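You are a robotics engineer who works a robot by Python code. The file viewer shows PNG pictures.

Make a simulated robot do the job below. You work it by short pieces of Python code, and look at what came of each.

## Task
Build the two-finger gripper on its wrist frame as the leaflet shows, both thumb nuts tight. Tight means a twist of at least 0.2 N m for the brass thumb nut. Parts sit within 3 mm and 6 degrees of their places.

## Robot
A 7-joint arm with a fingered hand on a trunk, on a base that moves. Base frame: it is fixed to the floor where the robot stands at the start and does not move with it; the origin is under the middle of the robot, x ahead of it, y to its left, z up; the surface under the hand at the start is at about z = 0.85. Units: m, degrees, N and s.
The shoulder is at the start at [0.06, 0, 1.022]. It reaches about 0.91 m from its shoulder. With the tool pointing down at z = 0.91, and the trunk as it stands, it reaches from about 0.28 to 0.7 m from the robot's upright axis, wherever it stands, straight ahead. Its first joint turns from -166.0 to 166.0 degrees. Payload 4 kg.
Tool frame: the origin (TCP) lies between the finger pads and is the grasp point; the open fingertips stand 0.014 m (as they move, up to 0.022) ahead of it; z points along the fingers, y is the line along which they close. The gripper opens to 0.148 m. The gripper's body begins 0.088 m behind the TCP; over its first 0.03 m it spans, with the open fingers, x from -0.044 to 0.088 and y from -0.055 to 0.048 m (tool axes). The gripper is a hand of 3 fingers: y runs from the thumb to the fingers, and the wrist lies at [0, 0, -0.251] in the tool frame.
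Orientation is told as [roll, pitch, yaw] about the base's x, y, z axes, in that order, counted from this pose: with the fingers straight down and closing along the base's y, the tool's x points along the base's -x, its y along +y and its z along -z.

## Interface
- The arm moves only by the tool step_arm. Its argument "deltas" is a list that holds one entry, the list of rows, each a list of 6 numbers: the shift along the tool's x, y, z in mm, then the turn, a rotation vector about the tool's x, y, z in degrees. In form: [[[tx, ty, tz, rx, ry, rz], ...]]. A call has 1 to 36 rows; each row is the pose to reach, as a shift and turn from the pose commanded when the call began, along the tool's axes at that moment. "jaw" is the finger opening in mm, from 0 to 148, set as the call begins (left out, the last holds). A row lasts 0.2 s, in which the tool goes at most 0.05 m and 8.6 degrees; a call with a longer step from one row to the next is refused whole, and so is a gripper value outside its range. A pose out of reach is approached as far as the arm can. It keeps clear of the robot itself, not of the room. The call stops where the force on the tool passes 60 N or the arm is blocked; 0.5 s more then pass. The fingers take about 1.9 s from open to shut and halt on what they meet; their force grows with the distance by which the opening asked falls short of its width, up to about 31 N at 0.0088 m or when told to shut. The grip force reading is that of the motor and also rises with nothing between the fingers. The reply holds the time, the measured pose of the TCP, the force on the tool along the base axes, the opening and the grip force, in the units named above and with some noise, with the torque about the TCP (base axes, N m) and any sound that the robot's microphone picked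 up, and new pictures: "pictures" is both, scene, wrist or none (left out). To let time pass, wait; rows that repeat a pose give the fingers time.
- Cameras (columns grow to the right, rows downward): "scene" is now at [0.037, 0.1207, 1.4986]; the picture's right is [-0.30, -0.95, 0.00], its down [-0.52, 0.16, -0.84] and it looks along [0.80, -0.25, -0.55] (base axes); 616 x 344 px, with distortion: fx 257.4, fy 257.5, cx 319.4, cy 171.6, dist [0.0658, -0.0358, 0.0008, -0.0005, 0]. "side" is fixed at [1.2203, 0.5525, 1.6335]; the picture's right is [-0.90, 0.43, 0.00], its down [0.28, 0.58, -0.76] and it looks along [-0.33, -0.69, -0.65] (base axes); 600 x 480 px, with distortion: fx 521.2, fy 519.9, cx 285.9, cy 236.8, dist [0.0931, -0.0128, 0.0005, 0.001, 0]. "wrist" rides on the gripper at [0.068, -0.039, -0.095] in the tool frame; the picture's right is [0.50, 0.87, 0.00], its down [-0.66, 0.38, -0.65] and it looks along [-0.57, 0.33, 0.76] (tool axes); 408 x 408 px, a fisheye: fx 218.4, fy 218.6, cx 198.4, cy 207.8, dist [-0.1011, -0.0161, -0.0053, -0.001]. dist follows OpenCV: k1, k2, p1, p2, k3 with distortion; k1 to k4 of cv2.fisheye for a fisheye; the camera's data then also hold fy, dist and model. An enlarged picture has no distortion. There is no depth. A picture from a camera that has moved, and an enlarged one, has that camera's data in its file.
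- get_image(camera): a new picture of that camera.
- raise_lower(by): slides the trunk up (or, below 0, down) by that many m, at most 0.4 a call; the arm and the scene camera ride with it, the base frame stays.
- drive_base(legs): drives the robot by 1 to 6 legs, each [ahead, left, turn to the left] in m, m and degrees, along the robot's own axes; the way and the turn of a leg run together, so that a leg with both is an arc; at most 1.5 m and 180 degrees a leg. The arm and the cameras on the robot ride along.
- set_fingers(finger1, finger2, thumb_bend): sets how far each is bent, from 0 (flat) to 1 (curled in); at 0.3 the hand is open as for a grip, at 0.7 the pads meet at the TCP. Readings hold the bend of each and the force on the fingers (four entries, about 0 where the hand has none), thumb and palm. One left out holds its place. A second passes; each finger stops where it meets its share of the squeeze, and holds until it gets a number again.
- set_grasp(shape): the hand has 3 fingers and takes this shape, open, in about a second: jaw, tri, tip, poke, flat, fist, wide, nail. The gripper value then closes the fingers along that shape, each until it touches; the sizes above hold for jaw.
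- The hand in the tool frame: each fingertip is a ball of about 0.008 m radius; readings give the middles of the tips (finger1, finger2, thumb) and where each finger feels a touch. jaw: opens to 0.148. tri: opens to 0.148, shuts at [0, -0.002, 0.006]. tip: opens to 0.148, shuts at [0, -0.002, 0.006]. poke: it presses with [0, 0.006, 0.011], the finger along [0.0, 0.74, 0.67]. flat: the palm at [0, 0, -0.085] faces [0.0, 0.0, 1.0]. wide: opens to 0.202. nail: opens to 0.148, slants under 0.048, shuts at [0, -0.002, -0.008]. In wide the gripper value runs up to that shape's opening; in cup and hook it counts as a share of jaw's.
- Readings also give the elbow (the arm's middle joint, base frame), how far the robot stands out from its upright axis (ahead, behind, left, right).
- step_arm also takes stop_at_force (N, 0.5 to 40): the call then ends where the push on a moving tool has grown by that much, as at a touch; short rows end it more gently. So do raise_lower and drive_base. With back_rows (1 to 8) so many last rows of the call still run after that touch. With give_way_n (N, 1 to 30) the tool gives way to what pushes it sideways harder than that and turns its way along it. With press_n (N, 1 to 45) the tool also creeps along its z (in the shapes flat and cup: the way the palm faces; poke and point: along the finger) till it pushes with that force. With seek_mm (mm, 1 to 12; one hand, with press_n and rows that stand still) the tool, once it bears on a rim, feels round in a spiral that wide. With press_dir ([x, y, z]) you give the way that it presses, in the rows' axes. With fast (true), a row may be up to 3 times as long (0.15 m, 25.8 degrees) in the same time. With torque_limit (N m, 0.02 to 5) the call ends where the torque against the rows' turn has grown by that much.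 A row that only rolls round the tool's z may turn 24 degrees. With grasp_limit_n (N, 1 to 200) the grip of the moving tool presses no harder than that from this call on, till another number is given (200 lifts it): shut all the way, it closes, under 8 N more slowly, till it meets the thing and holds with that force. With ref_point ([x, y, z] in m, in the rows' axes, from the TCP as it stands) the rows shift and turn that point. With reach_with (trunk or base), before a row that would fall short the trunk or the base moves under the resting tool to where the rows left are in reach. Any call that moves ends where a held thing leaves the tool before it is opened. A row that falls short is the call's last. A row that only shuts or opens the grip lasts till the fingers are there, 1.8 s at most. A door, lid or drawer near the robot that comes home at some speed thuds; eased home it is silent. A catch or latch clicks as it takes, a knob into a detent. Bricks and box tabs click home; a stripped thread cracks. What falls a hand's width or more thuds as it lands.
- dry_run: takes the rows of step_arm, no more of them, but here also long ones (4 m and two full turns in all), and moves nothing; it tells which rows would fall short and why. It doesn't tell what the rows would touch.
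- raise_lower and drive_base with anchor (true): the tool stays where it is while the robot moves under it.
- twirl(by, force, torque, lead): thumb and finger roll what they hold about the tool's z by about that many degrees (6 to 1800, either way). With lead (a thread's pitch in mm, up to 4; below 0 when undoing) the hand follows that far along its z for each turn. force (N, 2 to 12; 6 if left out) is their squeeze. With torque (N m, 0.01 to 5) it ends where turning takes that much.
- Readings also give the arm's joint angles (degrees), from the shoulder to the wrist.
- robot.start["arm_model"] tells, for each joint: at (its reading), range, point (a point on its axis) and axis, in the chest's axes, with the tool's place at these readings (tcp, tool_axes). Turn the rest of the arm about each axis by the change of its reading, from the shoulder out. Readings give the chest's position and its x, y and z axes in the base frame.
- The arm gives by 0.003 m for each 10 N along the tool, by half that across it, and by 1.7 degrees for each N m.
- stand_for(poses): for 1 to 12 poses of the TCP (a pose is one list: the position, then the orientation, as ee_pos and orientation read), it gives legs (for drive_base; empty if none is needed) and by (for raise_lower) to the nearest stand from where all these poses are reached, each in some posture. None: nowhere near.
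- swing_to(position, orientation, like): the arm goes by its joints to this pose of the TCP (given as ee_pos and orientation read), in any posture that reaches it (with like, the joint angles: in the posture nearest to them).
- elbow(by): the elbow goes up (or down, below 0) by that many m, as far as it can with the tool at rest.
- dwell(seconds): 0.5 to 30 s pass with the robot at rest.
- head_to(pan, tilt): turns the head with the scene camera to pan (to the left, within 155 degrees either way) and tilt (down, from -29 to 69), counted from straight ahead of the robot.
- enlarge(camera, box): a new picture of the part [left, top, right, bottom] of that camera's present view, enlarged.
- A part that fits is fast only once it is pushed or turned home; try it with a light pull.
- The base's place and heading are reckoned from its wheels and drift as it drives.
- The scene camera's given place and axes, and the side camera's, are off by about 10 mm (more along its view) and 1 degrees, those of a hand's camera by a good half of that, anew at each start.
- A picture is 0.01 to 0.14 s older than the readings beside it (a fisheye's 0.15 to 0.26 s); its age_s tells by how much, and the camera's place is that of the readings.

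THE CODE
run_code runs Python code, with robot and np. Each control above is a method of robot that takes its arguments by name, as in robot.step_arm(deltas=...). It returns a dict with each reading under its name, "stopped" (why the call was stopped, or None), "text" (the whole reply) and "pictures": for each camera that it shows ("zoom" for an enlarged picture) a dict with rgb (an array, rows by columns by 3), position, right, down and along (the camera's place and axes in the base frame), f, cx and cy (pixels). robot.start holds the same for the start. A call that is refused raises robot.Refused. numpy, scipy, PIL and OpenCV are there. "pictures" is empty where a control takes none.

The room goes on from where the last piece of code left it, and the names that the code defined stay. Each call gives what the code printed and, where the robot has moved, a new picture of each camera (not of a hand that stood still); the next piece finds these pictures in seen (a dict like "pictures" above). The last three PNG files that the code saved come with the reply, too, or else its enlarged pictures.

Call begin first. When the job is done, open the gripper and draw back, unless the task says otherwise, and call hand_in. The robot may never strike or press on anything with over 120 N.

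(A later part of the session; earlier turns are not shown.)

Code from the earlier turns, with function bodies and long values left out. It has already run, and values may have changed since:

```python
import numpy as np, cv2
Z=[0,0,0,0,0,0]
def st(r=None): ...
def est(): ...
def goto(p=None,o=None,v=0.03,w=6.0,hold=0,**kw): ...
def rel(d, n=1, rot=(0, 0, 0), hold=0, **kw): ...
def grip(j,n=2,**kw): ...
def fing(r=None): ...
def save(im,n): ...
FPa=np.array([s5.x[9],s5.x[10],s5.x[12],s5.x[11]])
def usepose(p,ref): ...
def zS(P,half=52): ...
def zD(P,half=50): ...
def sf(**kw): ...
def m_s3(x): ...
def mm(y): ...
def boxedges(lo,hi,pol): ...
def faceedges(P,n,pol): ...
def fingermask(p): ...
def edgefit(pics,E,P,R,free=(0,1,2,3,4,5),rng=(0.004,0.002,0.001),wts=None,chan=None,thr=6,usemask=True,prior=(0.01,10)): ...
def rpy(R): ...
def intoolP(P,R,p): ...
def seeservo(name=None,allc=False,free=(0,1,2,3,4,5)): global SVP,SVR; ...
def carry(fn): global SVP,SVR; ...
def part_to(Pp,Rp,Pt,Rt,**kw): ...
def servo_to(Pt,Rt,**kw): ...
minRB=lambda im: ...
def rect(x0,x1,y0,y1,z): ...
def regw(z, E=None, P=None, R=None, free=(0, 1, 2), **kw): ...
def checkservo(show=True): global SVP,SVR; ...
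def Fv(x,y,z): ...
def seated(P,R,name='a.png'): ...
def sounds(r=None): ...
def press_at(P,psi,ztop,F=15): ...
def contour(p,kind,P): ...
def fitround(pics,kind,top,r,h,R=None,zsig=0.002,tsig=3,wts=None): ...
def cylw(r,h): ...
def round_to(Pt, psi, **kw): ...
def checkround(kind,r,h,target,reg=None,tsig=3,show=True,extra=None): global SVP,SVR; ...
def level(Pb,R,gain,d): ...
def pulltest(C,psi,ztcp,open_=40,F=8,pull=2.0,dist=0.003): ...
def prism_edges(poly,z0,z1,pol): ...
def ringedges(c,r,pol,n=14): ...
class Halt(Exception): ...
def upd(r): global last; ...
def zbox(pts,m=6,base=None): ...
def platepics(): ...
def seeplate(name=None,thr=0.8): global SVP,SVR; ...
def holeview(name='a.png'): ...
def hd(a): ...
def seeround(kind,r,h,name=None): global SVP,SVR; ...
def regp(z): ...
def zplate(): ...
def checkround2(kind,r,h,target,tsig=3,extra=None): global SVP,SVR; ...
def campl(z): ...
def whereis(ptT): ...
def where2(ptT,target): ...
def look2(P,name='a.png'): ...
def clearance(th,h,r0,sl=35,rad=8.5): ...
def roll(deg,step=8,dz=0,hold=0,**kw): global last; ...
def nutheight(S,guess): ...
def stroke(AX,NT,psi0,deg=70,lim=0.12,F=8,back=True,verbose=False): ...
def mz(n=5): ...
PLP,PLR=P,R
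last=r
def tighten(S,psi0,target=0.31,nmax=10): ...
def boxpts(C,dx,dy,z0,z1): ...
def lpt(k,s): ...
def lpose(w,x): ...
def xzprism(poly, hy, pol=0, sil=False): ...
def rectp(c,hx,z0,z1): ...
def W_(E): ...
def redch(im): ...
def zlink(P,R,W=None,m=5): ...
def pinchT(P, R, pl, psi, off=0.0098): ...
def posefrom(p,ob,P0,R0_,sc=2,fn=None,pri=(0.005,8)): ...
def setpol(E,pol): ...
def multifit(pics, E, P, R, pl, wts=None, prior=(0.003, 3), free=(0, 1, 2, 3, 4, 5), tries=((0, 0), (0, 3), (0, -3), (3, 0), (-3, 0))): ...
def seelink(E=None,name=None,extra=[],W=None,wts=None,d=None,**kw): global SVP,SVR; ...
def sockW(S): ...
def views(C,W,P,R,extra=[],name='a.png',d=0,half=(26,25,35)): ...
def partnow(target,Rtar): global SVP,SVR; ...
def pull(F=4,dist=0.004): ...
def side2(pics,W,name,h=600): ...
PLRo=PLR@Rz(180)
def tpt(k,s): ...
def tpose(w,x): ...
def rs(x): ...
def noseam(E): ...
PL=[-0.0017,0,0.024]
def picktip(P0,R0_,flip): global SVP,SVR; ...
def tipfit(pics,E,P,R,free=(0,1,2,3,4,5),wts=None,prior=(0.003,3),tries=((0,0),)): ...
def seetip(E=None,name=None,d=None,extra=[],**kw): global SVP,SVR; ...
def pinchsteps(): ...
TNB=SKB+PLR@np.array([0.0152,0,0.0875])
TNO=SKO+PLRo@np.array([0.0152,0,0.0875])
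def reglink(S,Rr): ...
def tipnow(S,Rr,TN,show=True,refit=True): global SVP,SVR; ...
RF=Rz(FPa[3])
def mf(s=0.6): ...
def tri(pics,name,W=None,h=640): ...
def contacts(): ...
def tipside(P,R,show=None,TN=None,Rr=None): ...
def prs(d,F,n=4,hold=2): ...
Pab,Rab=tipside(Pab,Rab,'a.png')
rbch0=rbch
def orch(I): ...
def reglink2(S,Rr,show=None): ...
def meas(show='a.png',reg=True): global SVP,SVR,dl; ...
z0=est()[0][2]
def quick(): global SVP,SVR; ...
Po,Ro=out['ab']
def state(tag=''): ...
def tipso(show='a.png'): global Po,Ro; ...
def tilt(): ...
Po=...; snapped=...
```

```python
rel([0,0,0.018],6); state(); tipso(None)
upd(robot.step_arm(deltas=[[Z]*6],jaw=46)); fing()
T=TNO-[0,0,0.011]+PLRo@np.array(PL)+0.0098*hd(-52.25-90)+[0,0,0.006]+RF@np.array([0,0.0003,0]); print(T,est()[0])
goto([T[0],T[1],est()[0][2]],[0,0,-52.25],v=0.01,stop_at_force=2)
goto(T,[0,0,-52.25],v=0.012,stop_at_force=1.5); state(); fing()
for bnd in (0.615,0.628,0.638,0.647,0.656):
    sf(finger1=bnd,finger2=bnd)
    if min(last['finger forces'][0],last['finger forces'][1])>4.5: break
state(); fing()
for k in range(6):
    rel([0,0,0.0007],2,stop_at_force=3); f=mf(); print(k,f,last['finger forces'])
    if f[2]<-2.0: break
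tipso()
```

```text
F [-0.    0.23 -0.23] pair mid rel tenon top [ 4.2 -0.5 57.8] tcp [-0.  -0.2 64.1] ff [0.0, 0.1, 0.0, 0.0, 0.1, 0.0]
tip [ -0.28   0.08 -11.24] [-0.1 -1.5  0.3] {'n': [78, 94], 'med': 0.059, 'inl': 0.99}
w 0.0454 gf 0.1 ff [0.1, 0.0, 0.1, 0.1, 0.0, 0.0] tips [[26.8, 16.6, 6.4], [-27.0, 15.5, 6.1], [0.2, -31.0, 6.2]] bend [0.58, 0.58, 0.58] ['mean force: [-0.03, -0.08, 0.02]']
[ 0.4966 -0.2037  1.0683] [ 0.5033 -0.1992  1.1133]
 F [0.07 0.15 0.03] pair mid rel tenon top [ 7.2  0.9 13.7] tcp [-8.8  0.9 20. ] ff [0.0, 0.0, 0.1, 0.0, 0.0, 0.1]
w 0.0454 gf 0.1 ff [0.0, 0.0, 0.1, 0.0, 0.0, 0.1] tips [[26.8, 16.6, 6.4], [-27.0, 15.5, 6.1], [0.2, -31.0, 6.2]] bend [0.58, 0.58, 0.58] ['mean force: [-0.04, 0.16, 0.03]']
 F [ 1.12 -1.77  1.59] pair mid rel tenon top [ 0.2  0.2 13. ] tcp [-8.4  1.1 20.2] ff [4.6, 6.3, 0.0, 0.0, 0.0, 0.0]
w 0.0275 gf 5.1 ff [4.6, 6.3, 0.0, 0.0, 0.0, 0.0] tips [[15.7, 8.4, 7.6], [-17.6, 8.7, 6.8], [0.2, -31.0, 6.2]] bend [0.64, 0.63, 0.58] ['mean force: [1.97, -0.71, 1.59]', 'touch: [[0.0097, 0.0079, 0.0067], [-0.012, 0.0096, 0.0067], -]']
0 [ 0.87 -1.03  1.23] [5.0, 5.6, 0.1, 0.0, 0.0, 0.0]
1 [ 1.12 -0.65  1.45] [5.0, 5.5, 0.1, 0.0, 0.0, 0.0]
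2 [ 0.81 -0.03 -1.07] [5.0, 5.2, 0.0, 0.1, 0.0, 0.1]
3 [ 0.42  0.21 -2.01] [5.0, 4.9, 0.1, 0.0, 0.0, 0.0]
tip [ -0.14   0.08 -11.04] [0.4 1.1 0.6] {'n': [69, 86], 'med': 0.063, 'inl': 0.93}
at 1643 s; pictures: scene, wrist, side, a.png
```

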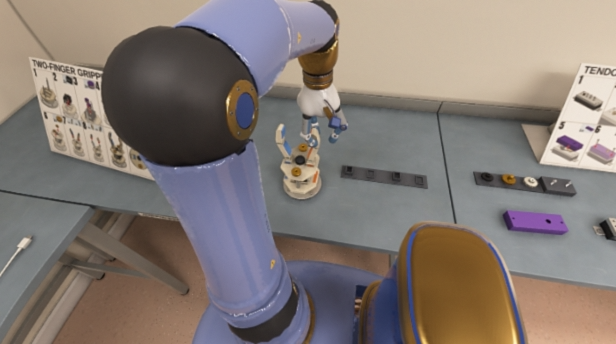

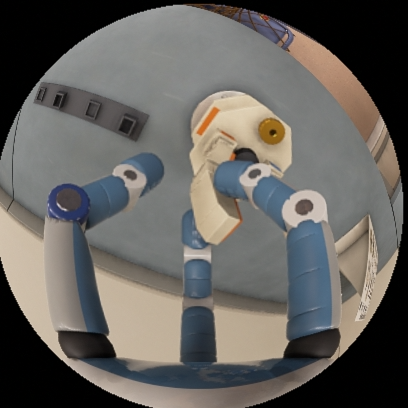

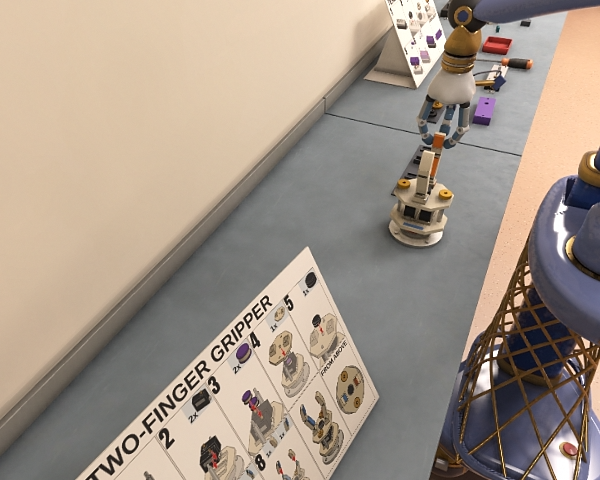

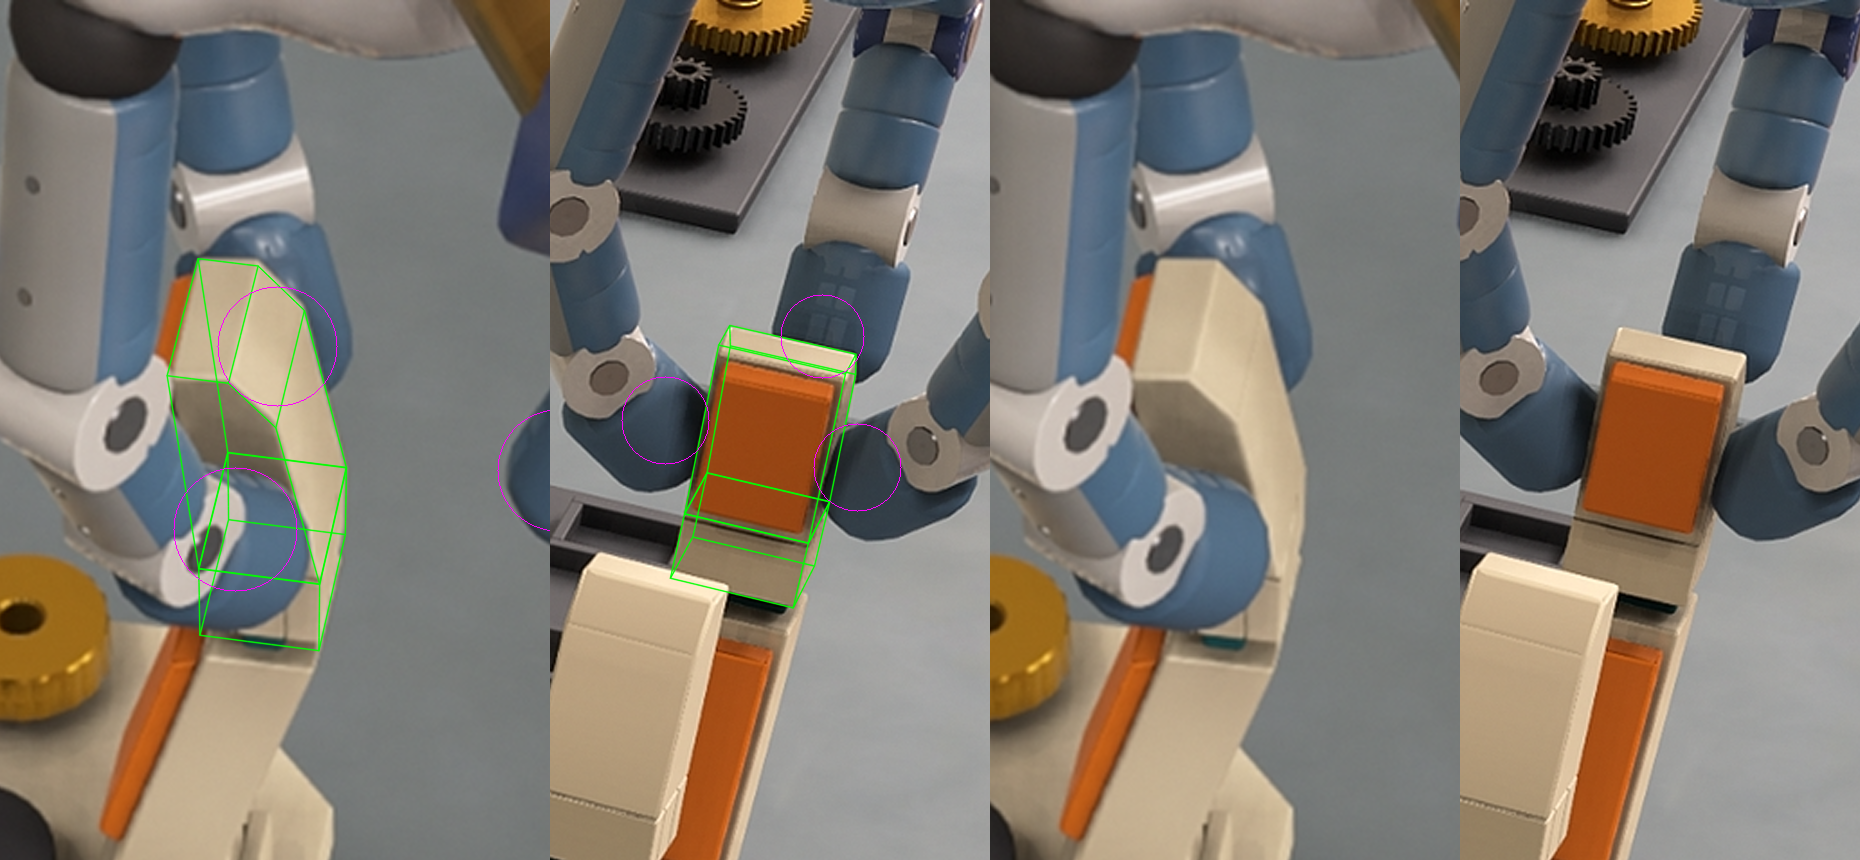

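```python
rel([0,0,-0.0012],2)
for b in (0.635,0.61,0.575): sf(finger1=b,finger2=b)
P,R=est(); goto([P[0],P[1],1.13],[0,0,-52.25],v=0.02,stop_at_force=2); tipso(None)
upd(robot.step_arm(deltas=[[Z]*3],jaw=46))
T=pinchT(TNB-[0,0,0.0107],PLR,PL,-112.25)+RF@np.array([0,0.0008,0])
goto([T[0],T[1],1.13],[0,0,-112.25],v=0.03,w=10,stop_at_force=2)
goto(T,[0,0,-112.25],v=0.012,stop_at_force=1.5); print(mf()); fing()
for bnd in (0.615,0.628,0.638,0.647,0.656):
    sf(thumb_bend=bnd,finger2=bnd)
    if min(last['finger forces'][4],last['finger forces'][1])>4.0: break
print(mf()); fing(); z0=est()[0][2]
for k in range(6):
    rel([0,0,0.0007],2,stop_at_force=3); f=mf(); print(k,f,last['finger forces'],round((est()[0][2]-z0)*1000,1))
    if f[2]<-2.0: break
rel([0,0,-0.0012],2)
for b in (0.635,0.61,0.575): sf(thumb_bend=b,finger2=b)
P,R=est(); goto([P[0],P[1],1.145],[0,0,-112.25],v=0.02,stop_at_force=2)
rbch=rbch0; TN_=TNB; Pab,Rab=tipside(Pab,Rab,'b.png'); rbch=orch; tipso('a.png')
```

```text
tip [ -0.12   0.11 -11.11] [0.2 0.7 0.5] {'n': [83, 94], 'med': 0.055, 'inl': 0.95}
Traceback (most recent call last):
  File "code220", line 6, in <module>
    goto([T[0],T[1],1.13],[0,0,-112.25],v=0.03,w=10,stop_at_force=2)
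    ~~~~^^^^^^^^^^^^^^^^^^^^^^^^^^^^^^^^^^^^^^^^^^^^^^^^^^^^^^^^^^^^
  File "code33", line 12, in goto
    r=upd(robot.step_arm(deltas=[rr],**kw))
          ~~~~~~~~~~~~~~^^^^^^^^^^^^^^^^^^
Refused: row 1 steps farther than a row can; nothing moved
at 1650 s; pictures: scene, wrist, side, 3164_zoom.png, 3165_zoom.png
```

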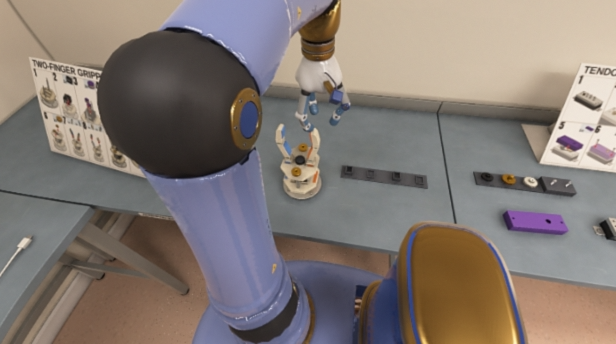

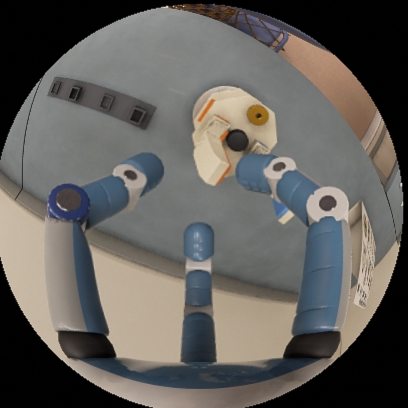

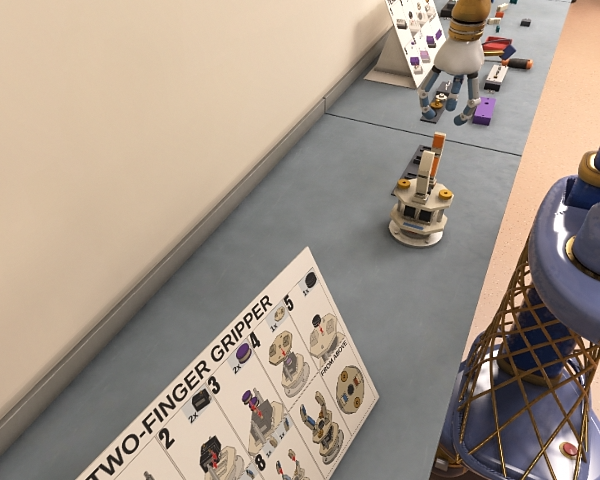

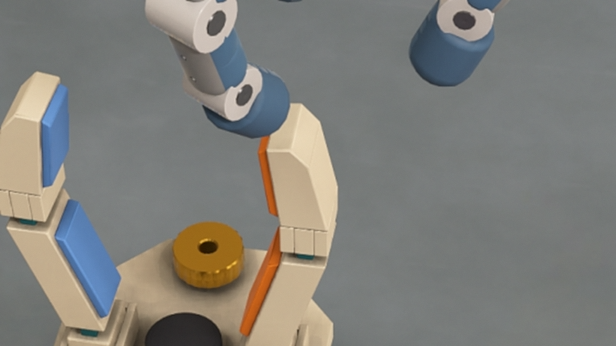

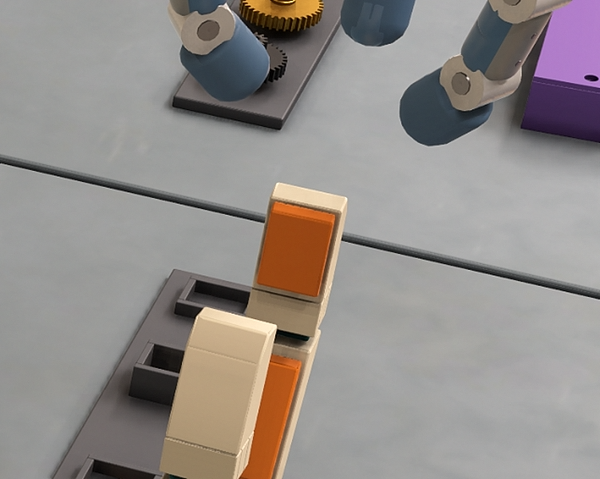

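```python
goto([T[0],T[1],1.13],[0,0,-112.25],v=0.02,w=5,stop_at_force=2); st()
goto(T,[0,0,-112.25],v=0.012,stop_at_force=1.5); print(mf()); fing()
assert np.linalg.norm(est()[0]-T)<0.003
for bnd in (0.615,0.628,0.638,0.647,0.656):
    sf(thumb_bend=bnd,finger2=bnd)
    if min(last['finger forces'][4],last['finger forces'][1])>4.0: break
print(mf()); fing(); z0=est()[0][2]
for k in range(6):
    rel([0,0,0.0007],2,stop_at_force=3); f=mf(); print(k,f,last['finger forces'],round((est()[0][2]-z0)*1000,1))
    if f[2]<-2.0: break
rel([0,0,-0.0012],2)
for b in (0.635,0.61,0.575): sf(thumb_bend=b,finger2=b)
P,R=est(); goto([P[0],P[1],1.145],[0,0,-112.25],v=0.02,stop_at_force=2)
rbch=rbch0; TN_=TNB; Pab,Rab=tipside(Pab,Rab,'b.png'); rbch=orch; tipso('a.png')
```

```text
t 1654.6 pos [0.5847, -0.136, 1.1303] ori [0.2, -0.3, -112.1] F [-0.9, 0.0, 0.5] M [0.0, -0.03, -0.01] w 0.0455 gf 0.1 q [44.5, 4.7, -35.6, 95.6, 2.6, 80.5, -20.0]
[-0.11  0.16  0.11]
w 0.0455 gf 0.1 ff [0.0, 0.0, 0.0, 0.0, 0.0, 0.1] tips [[26.3, 15.9, 5.4], [-27.0, 16.4, 6.1], [0.2, -31.0, 6.2]] bend [0.58, 0.58, 0.58] ['mean force: [-0.18, 0.06, 0.11]']
[-1.53 -0.32  1.9 ]
w 0.0282 gf 4.5 ff [0.0, 4.6, 0.1, 0.1, 4.3, 0.1] tips [[26.3, 15.9, 5.4], [-16.8, 9.9, 7.2], [0.2, -18.6, 6.9]] bend [0.58, 0.63, 0.65] ['mean force: [-1.01, -1.19, 1.9]', 'touch: [-, [-0.0136, 0.0068, 0.0075], [-0.0034, -0.0141, 0.0077]]']
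0 [-0.97 -0.47  1.62] [0.0, 4.7, 0.1, 0.1, 4.2, 0.0] 0.5
1 [-1.07 -0.21 -0.7 ] [0.0, 4.3, 0.0, 0.0, 4.1, 0.0] 0.7
2 [-0.27  0.06 -1.81] [0.0, 4.0, 0.0, 0.0, 4.1, 0.0] 1.3
3 [-0.78  0.21 -2.28] [0.1, 3.8, 0.1, 0.0, 4.0, 0.0] 1.5
tip [  0.26  -0.47 -10.15] [-1.5  2.  -1.1] {'n': [62, 52], 'med': 0.027, 'inl': 0.9}
tip [ -0.14   0.11 -11.03] [0.2 0.4 0.7] {'n': [94, 85], 'med': 0.057, 'inl': 0.92}
at 1674 s; pictures: scene, wrist, side, b.png, a.png
```

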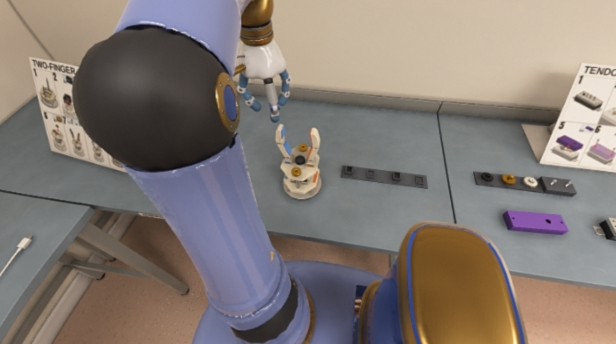

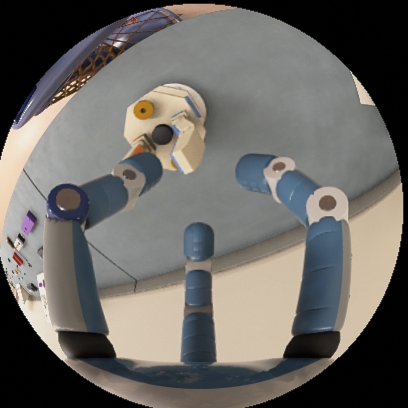

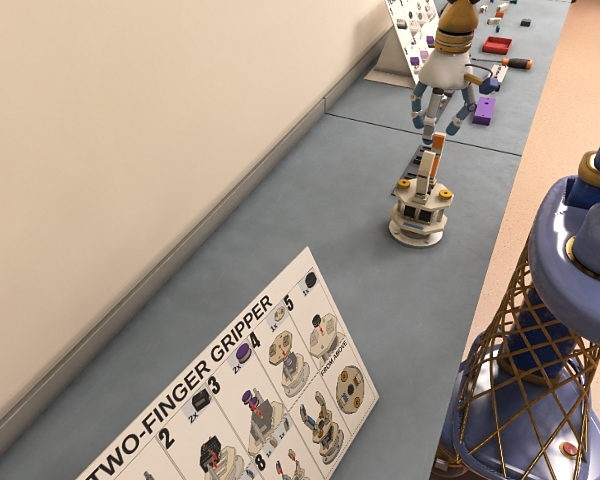

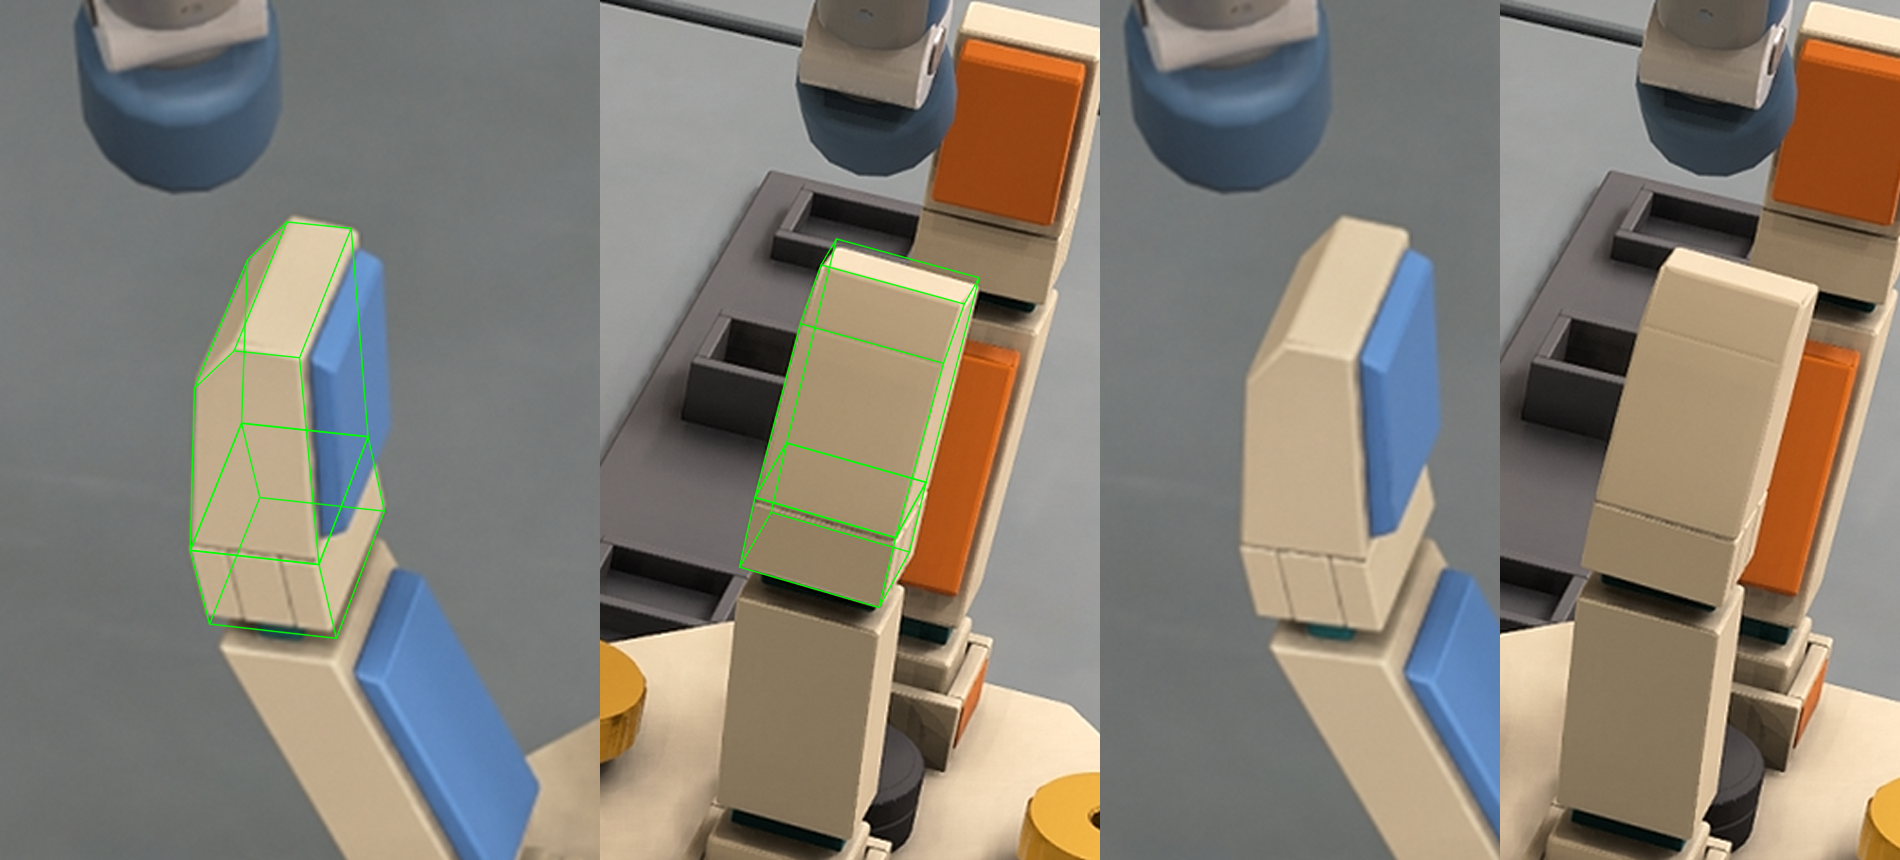

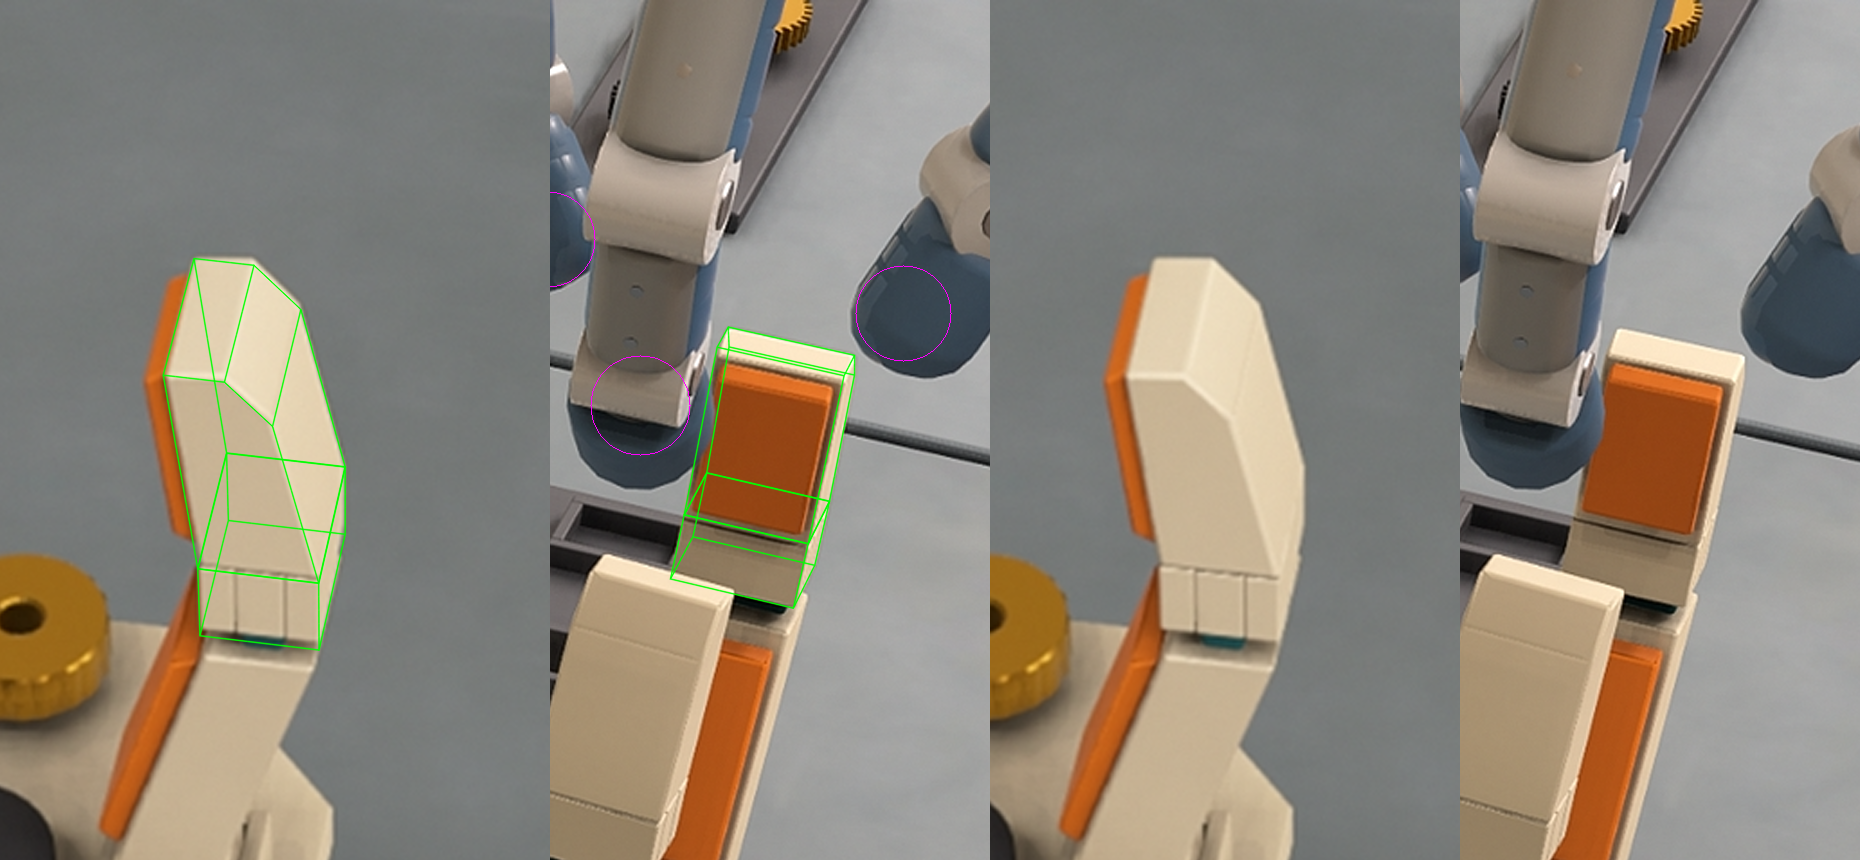

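```python
rbch=rbch0
grip(3,8)
tips=np.array(last['fingertips']); Pt,Rt=est(); mid=(tips[1]+tips[2])/2
top=TNB+RF@np.array([-0.0062,0.0003,0.0365])
T=top-Rt@mid*np.array([1,1,0])
goto([T[0],T[1],top[2]+0.0145+0.012],[0,0,-112.25],v=0.015,stop_at_force=2)
goto([T[0],T[1],top[2]+0.0145+0.003],[0,0,-112.25],v=0.008,stop_at_force=1.5)
rel([0,0,-0.005],10,stop_at_force=1.5); print(mf()); contacts()
prs([-0.7,-0.6,0],5,3,4); print(mf()); contacts(); Pab,Rab=tipside(Pab,Rab)
prs([0,0,0],9,2,4); print(mf()); contacts(); Pab,Rab=tipside(Pab,Rab)
rel([0,0,0.004],4); rel([0,0,0.05],5)
Pab,Rab=tipside(Pab,Rab,'b.png')
```

```text
STOPPED: stopped in row 8: the force on the tool changed by as much as was aske
[0.17 0.04 0.5 ]
contact rel tenon top [-3.  -8.7 36. ]
[-0.37 -0.33  5.02]
contact rel tenon top [-3.7 -8.7 36.2]
contact rel tenon top [-3.7 10.8 36.4]
tip [  0.68  -0.43 -10.25] [-1.2  0.9 -0.7] {'n': [45, 40], 'med': 0.019, 'inl': 0.95}
[-1.48  0.03 10.87]
contact rel tenon top [-3.8 -9.6 35.5]
contact rel tenon top [-5.9  9.8 36. ]
tip [  0.98  -0.35 -10.44] [-0.1  0.1 -0.9] {'n': [44, 40], 'med': 0.019, 'inl': 0.94}
tip [  0.46  -0.33 -10.4 ] [-0.3 -0.3 -1.6] {'n': [60, 51], 'med': 0.021, 'inl': 0.91}
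at 1690 s; pictures: scene, wrist, side, b.png
```

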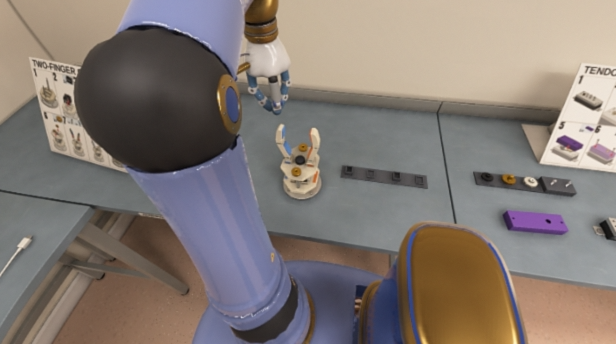

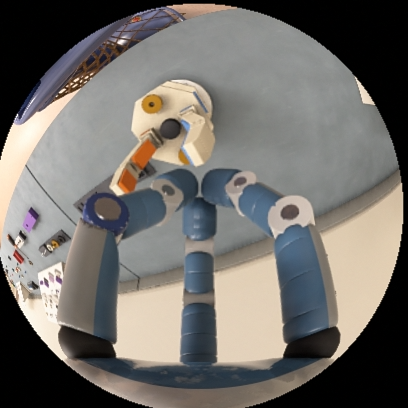

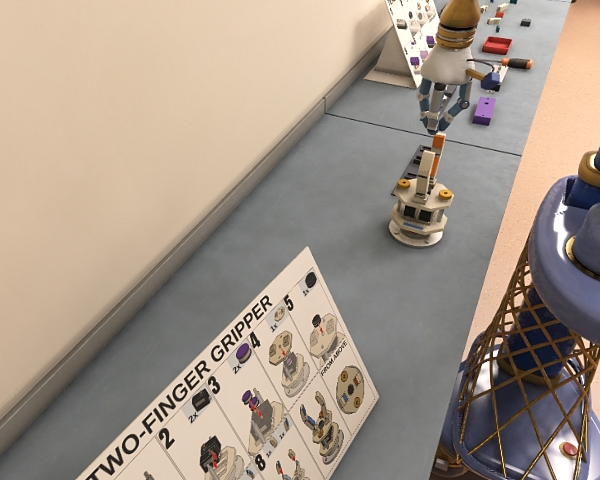

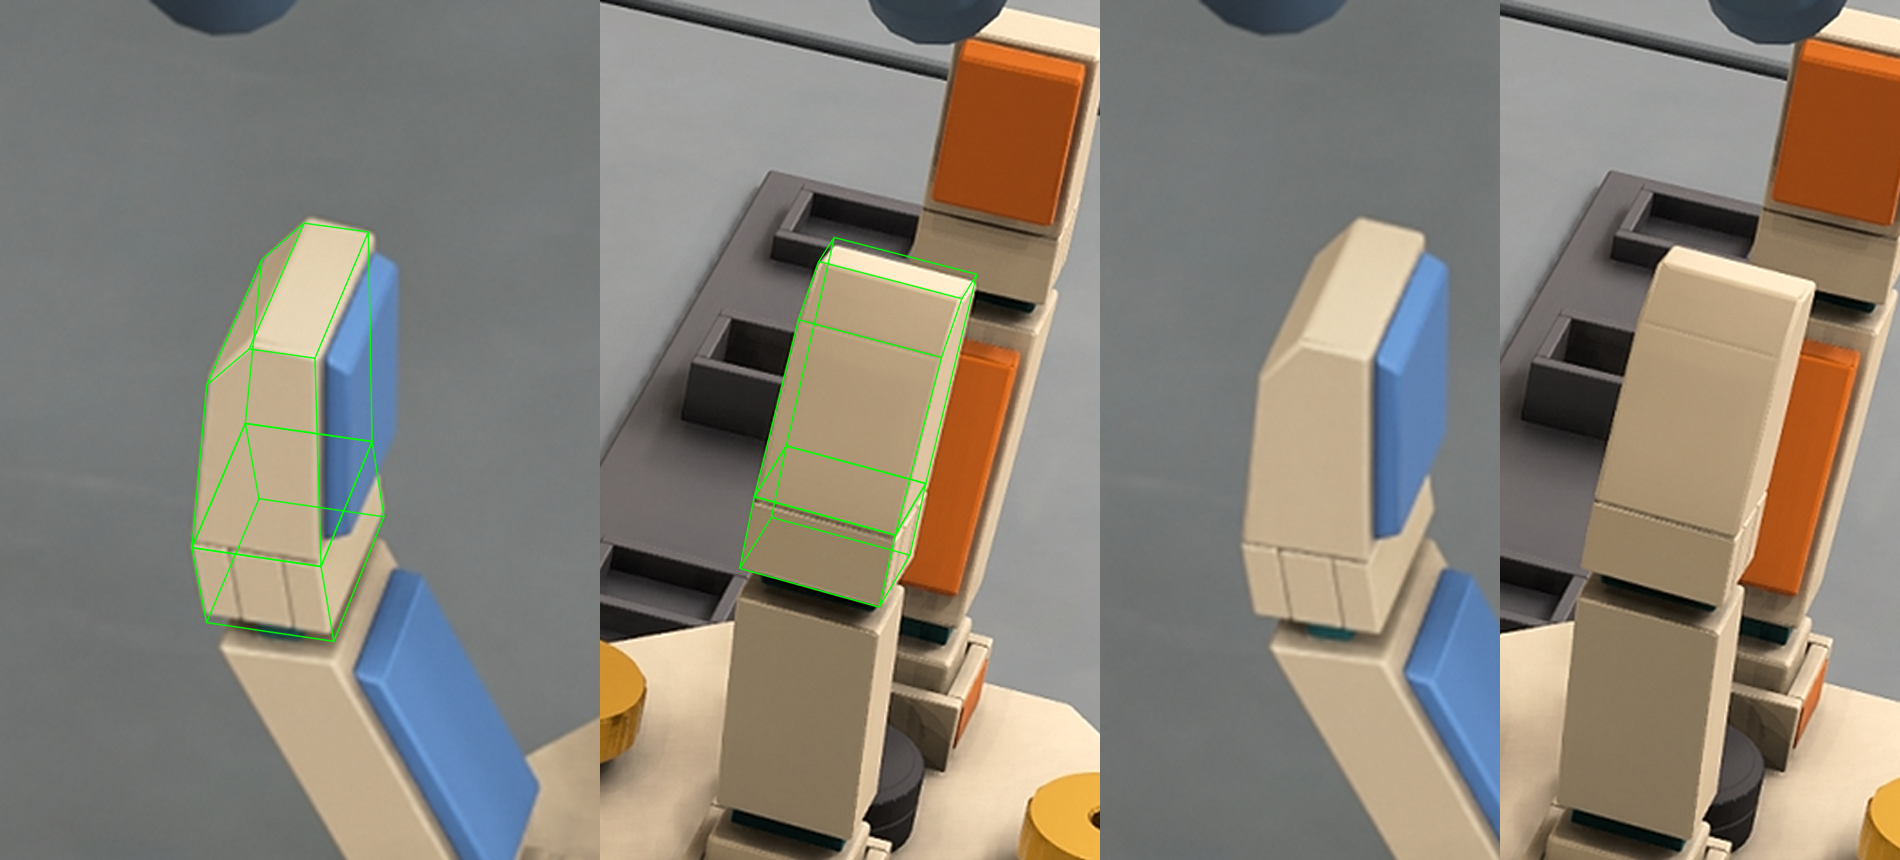

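```python
P,R=est()
goto([P[0],P[1],1.18],[0,0,-112],v=0.02)
upd(robot.step_arm(deltas=[[Z]*6],jaw=110))
goto([0.44,-0.36,1.18],[0,0,-112],v=0.03,stop_at_force=4); upd(robot.dwell(seconds=2)); st(); fing()
C=np.array([FPa[0],FPa[1],0.97])
a=zS(C,80); b=zD(C,80)
save(np.hstack([cv2.resize(a['rgb'],None,fx=2.8,fy=2.8,interpolation=cv2.INTER_CUBIC)[:958,450:1270],cv2.resize(b['rgb'],None,fx=2,fy=2,interpolation=cv2.INTER_CUBIC)[:958,200:1000]]),'a.png')
l1=robot.enlarge(camera='scene',box=[20,50,200,185])['pictures']['zoom']['rgb']; save(cv2.resize(l1,None,fx=2.6,fy=2.6,interpolation=cv2.INTER_CUBIC),'b.png')
l2=robot.enlarge(camera='side',box=[220,330,400,480])['pictures']['zoom']['rgb']; save(cv2.resize(l2,None,fx=2,fy=2,interpolation=cv2.INTER_CUBIC),'c.png')
```

```text
t 1705.8 pos [0.4396, -0.3587, 1.1804] ori [0.0, -0.2, -111.9] F [-0.3, -0.7, -0.2] M [-0.01, -0.02, -0.02] w 0.1084 gf 0.1 q [85.8, 29.3, -44.0, 58.5, 19.9, 98.8, -62.4]
w 0.1084 gf 0.1 ff [0.0, 0.0, 0.0, 0.0, 0.0, 0.1] tips [[54.4, 32.0, 5.6], [-53.9, 30.9, 5.6], [-0.8, -62.5, 5.8]] bend [0.4, 0.41, 0.42] ['mean force: [0.08, 0.06, 0.1]']
at 1706 s; pictures: scene, wrist, side, a.png, b.png, c.png
```

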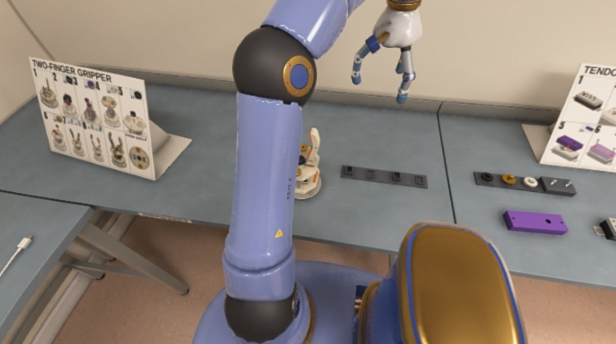

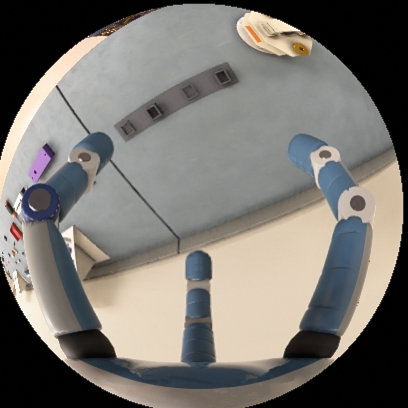

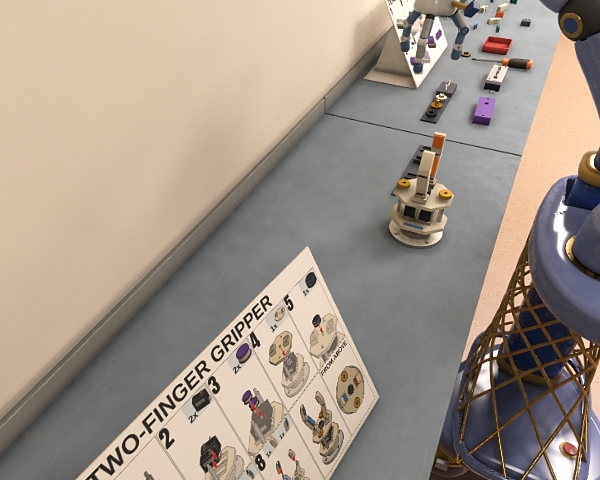

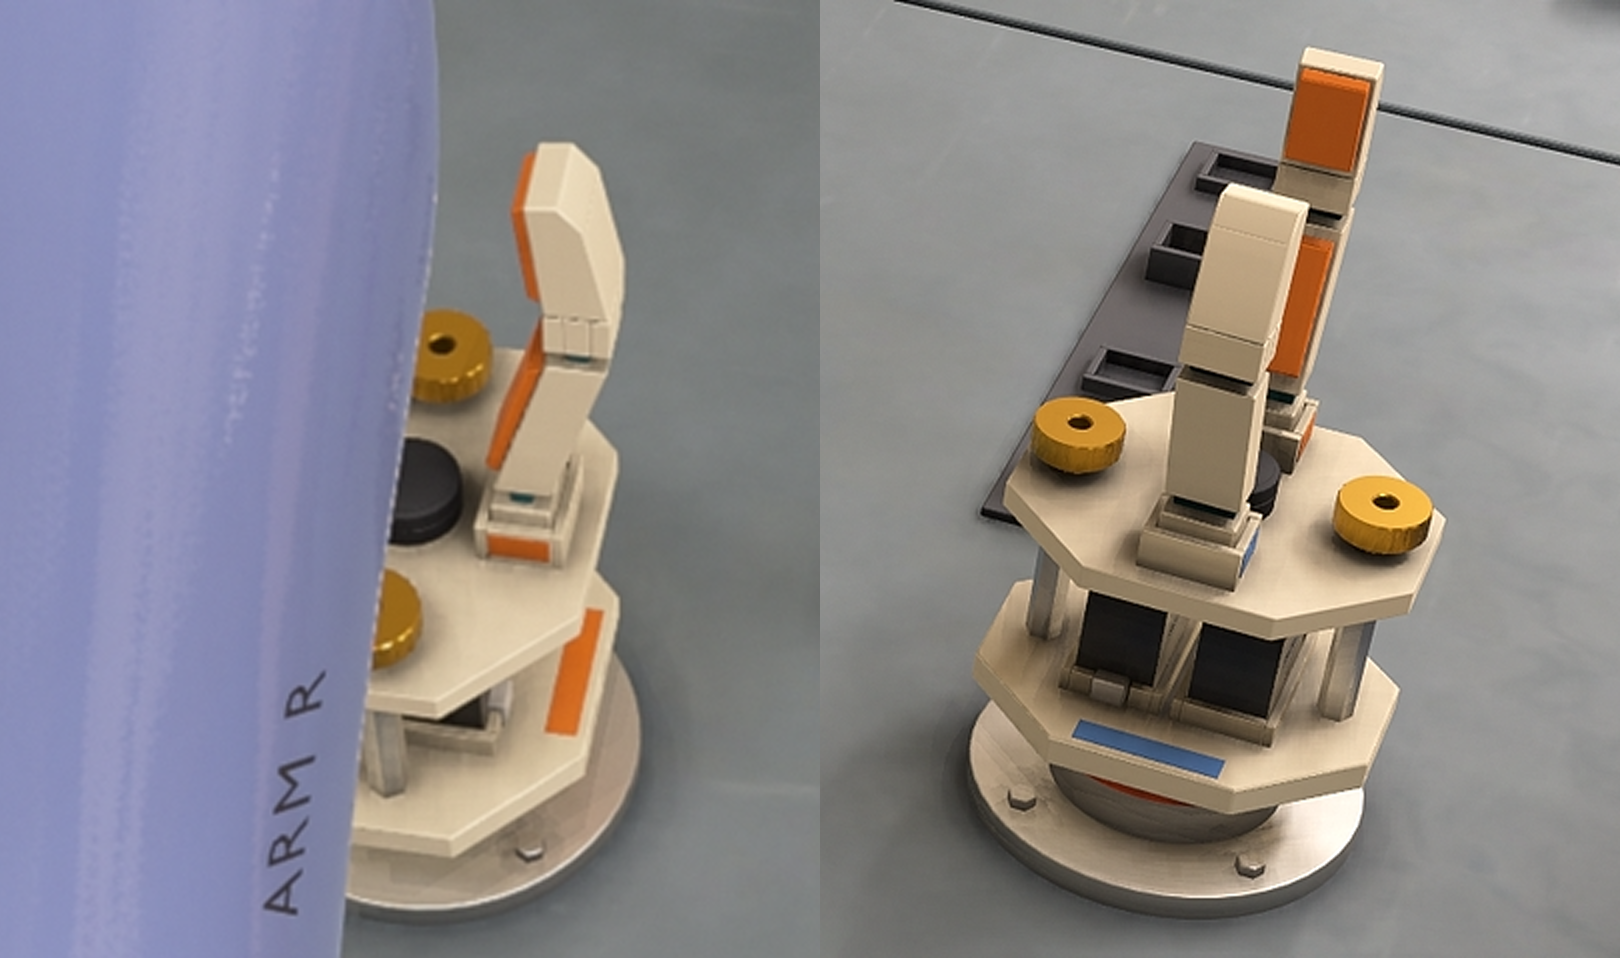

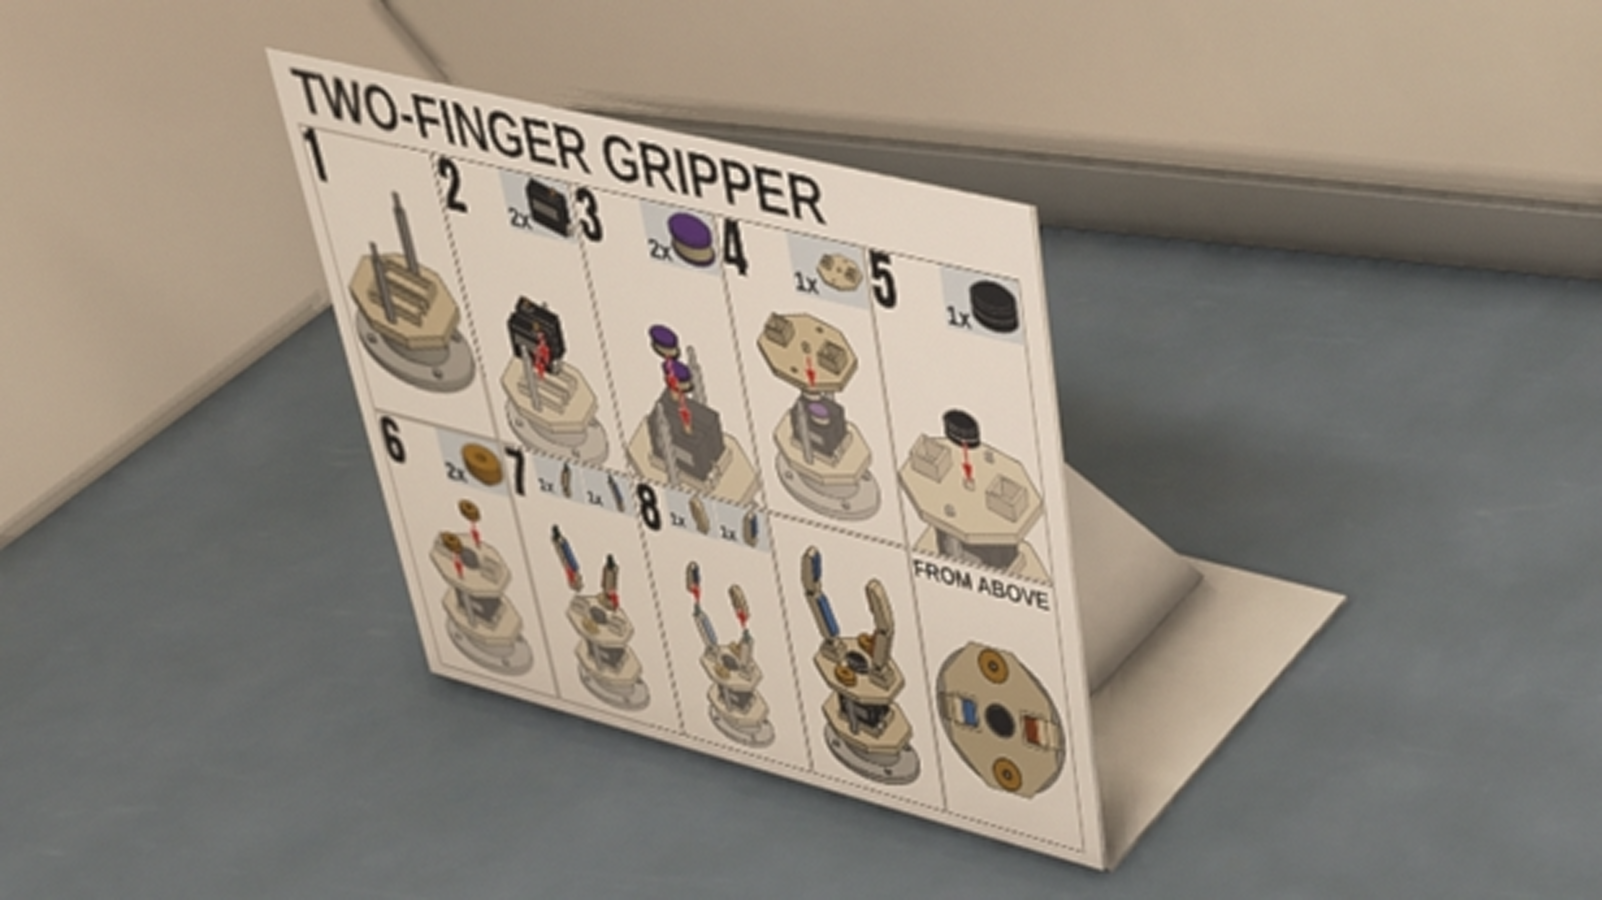

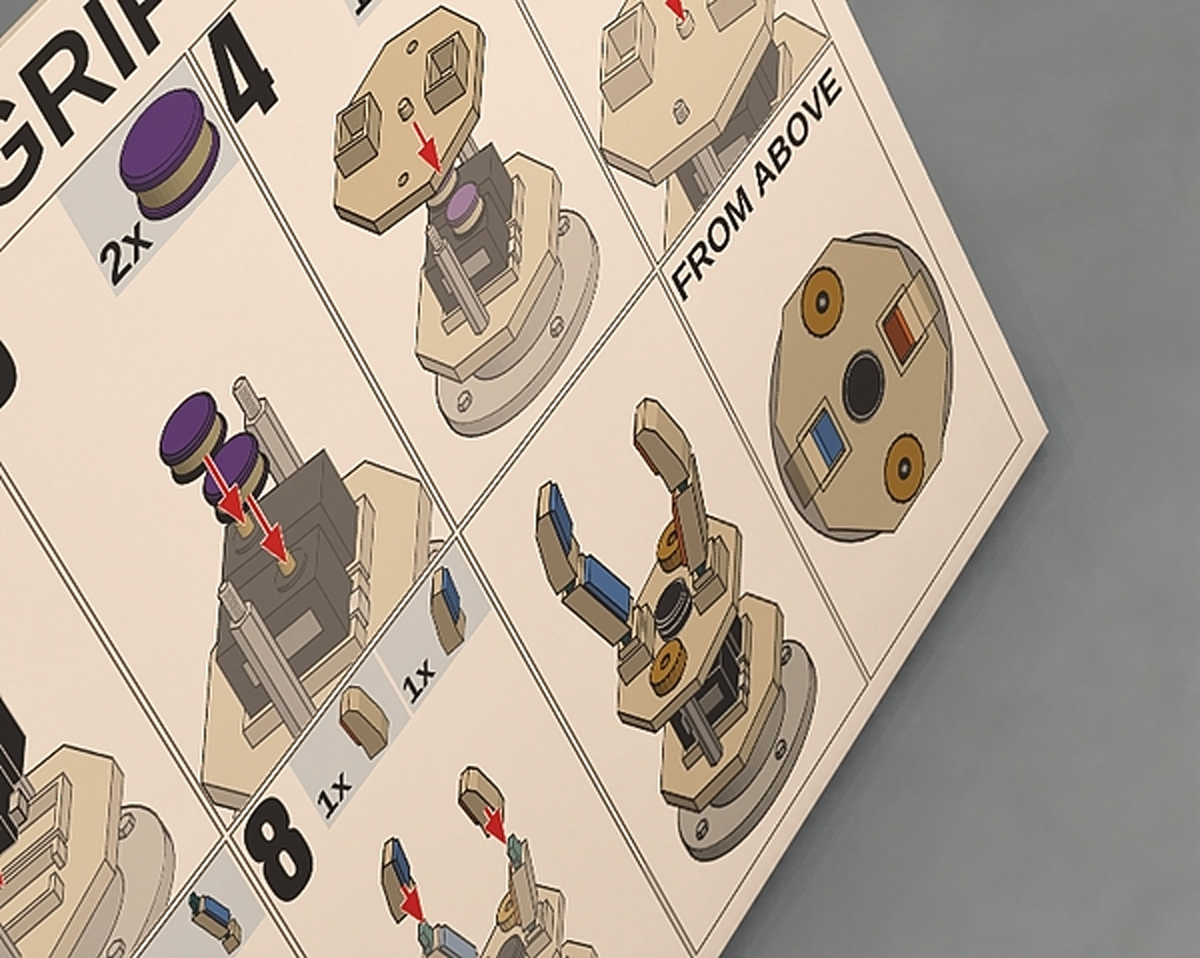

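```python
upd(robot.step_arm(deltas=[[Z]*6],jaw=60))
Tv=np.array([FPa[0],FPa[1],0])+RF@np.array([0.16,0.05,0]); print(Tv,np.hypot(*Tv[:2]))
goto([Tv[0],Tv[1],1.18],[0,0,-135],v=0.03,w=4,stop_at_force=4); st(); print(last.get('elbow'))
goto([Tv[0],Tv[1],1.02],[0,0,-135],v=0.02,stop_at_force=3); st(); print(last.get('elbow'))
```

```text
[ 0.6369 -0.0331  0.    ] 0.6377937689014274
t 1723.7 pos [0.6391, -0.0354, 1.1797] ori [-0.1, -0.2, -135.0] F [0.2, -0.5, 0.0] M [-0.01, -0.02, 0.02] w 0.0592 gf 0.2 q [33.0, 3.7, -29.3, 87.8, 1.8, 89.1, 21.0]
[0.3472, 0.0935, 1.3999]
t 1730.5 pos [0.637, -0.032, 1.0194] ori [-0.2, 0.4, -135.4] F [-0.5, 0.7, 0.7] M [-0.02, 0.01, 0.03] w 0.0592 gf 0.1 q [33.6, 7.7, -29.3, 112.2, 4.8, 61.2, 18.8]
[0.3652, 0.0988, 1.3953]
at 1731 s; pictures: scene, wrist, side
```

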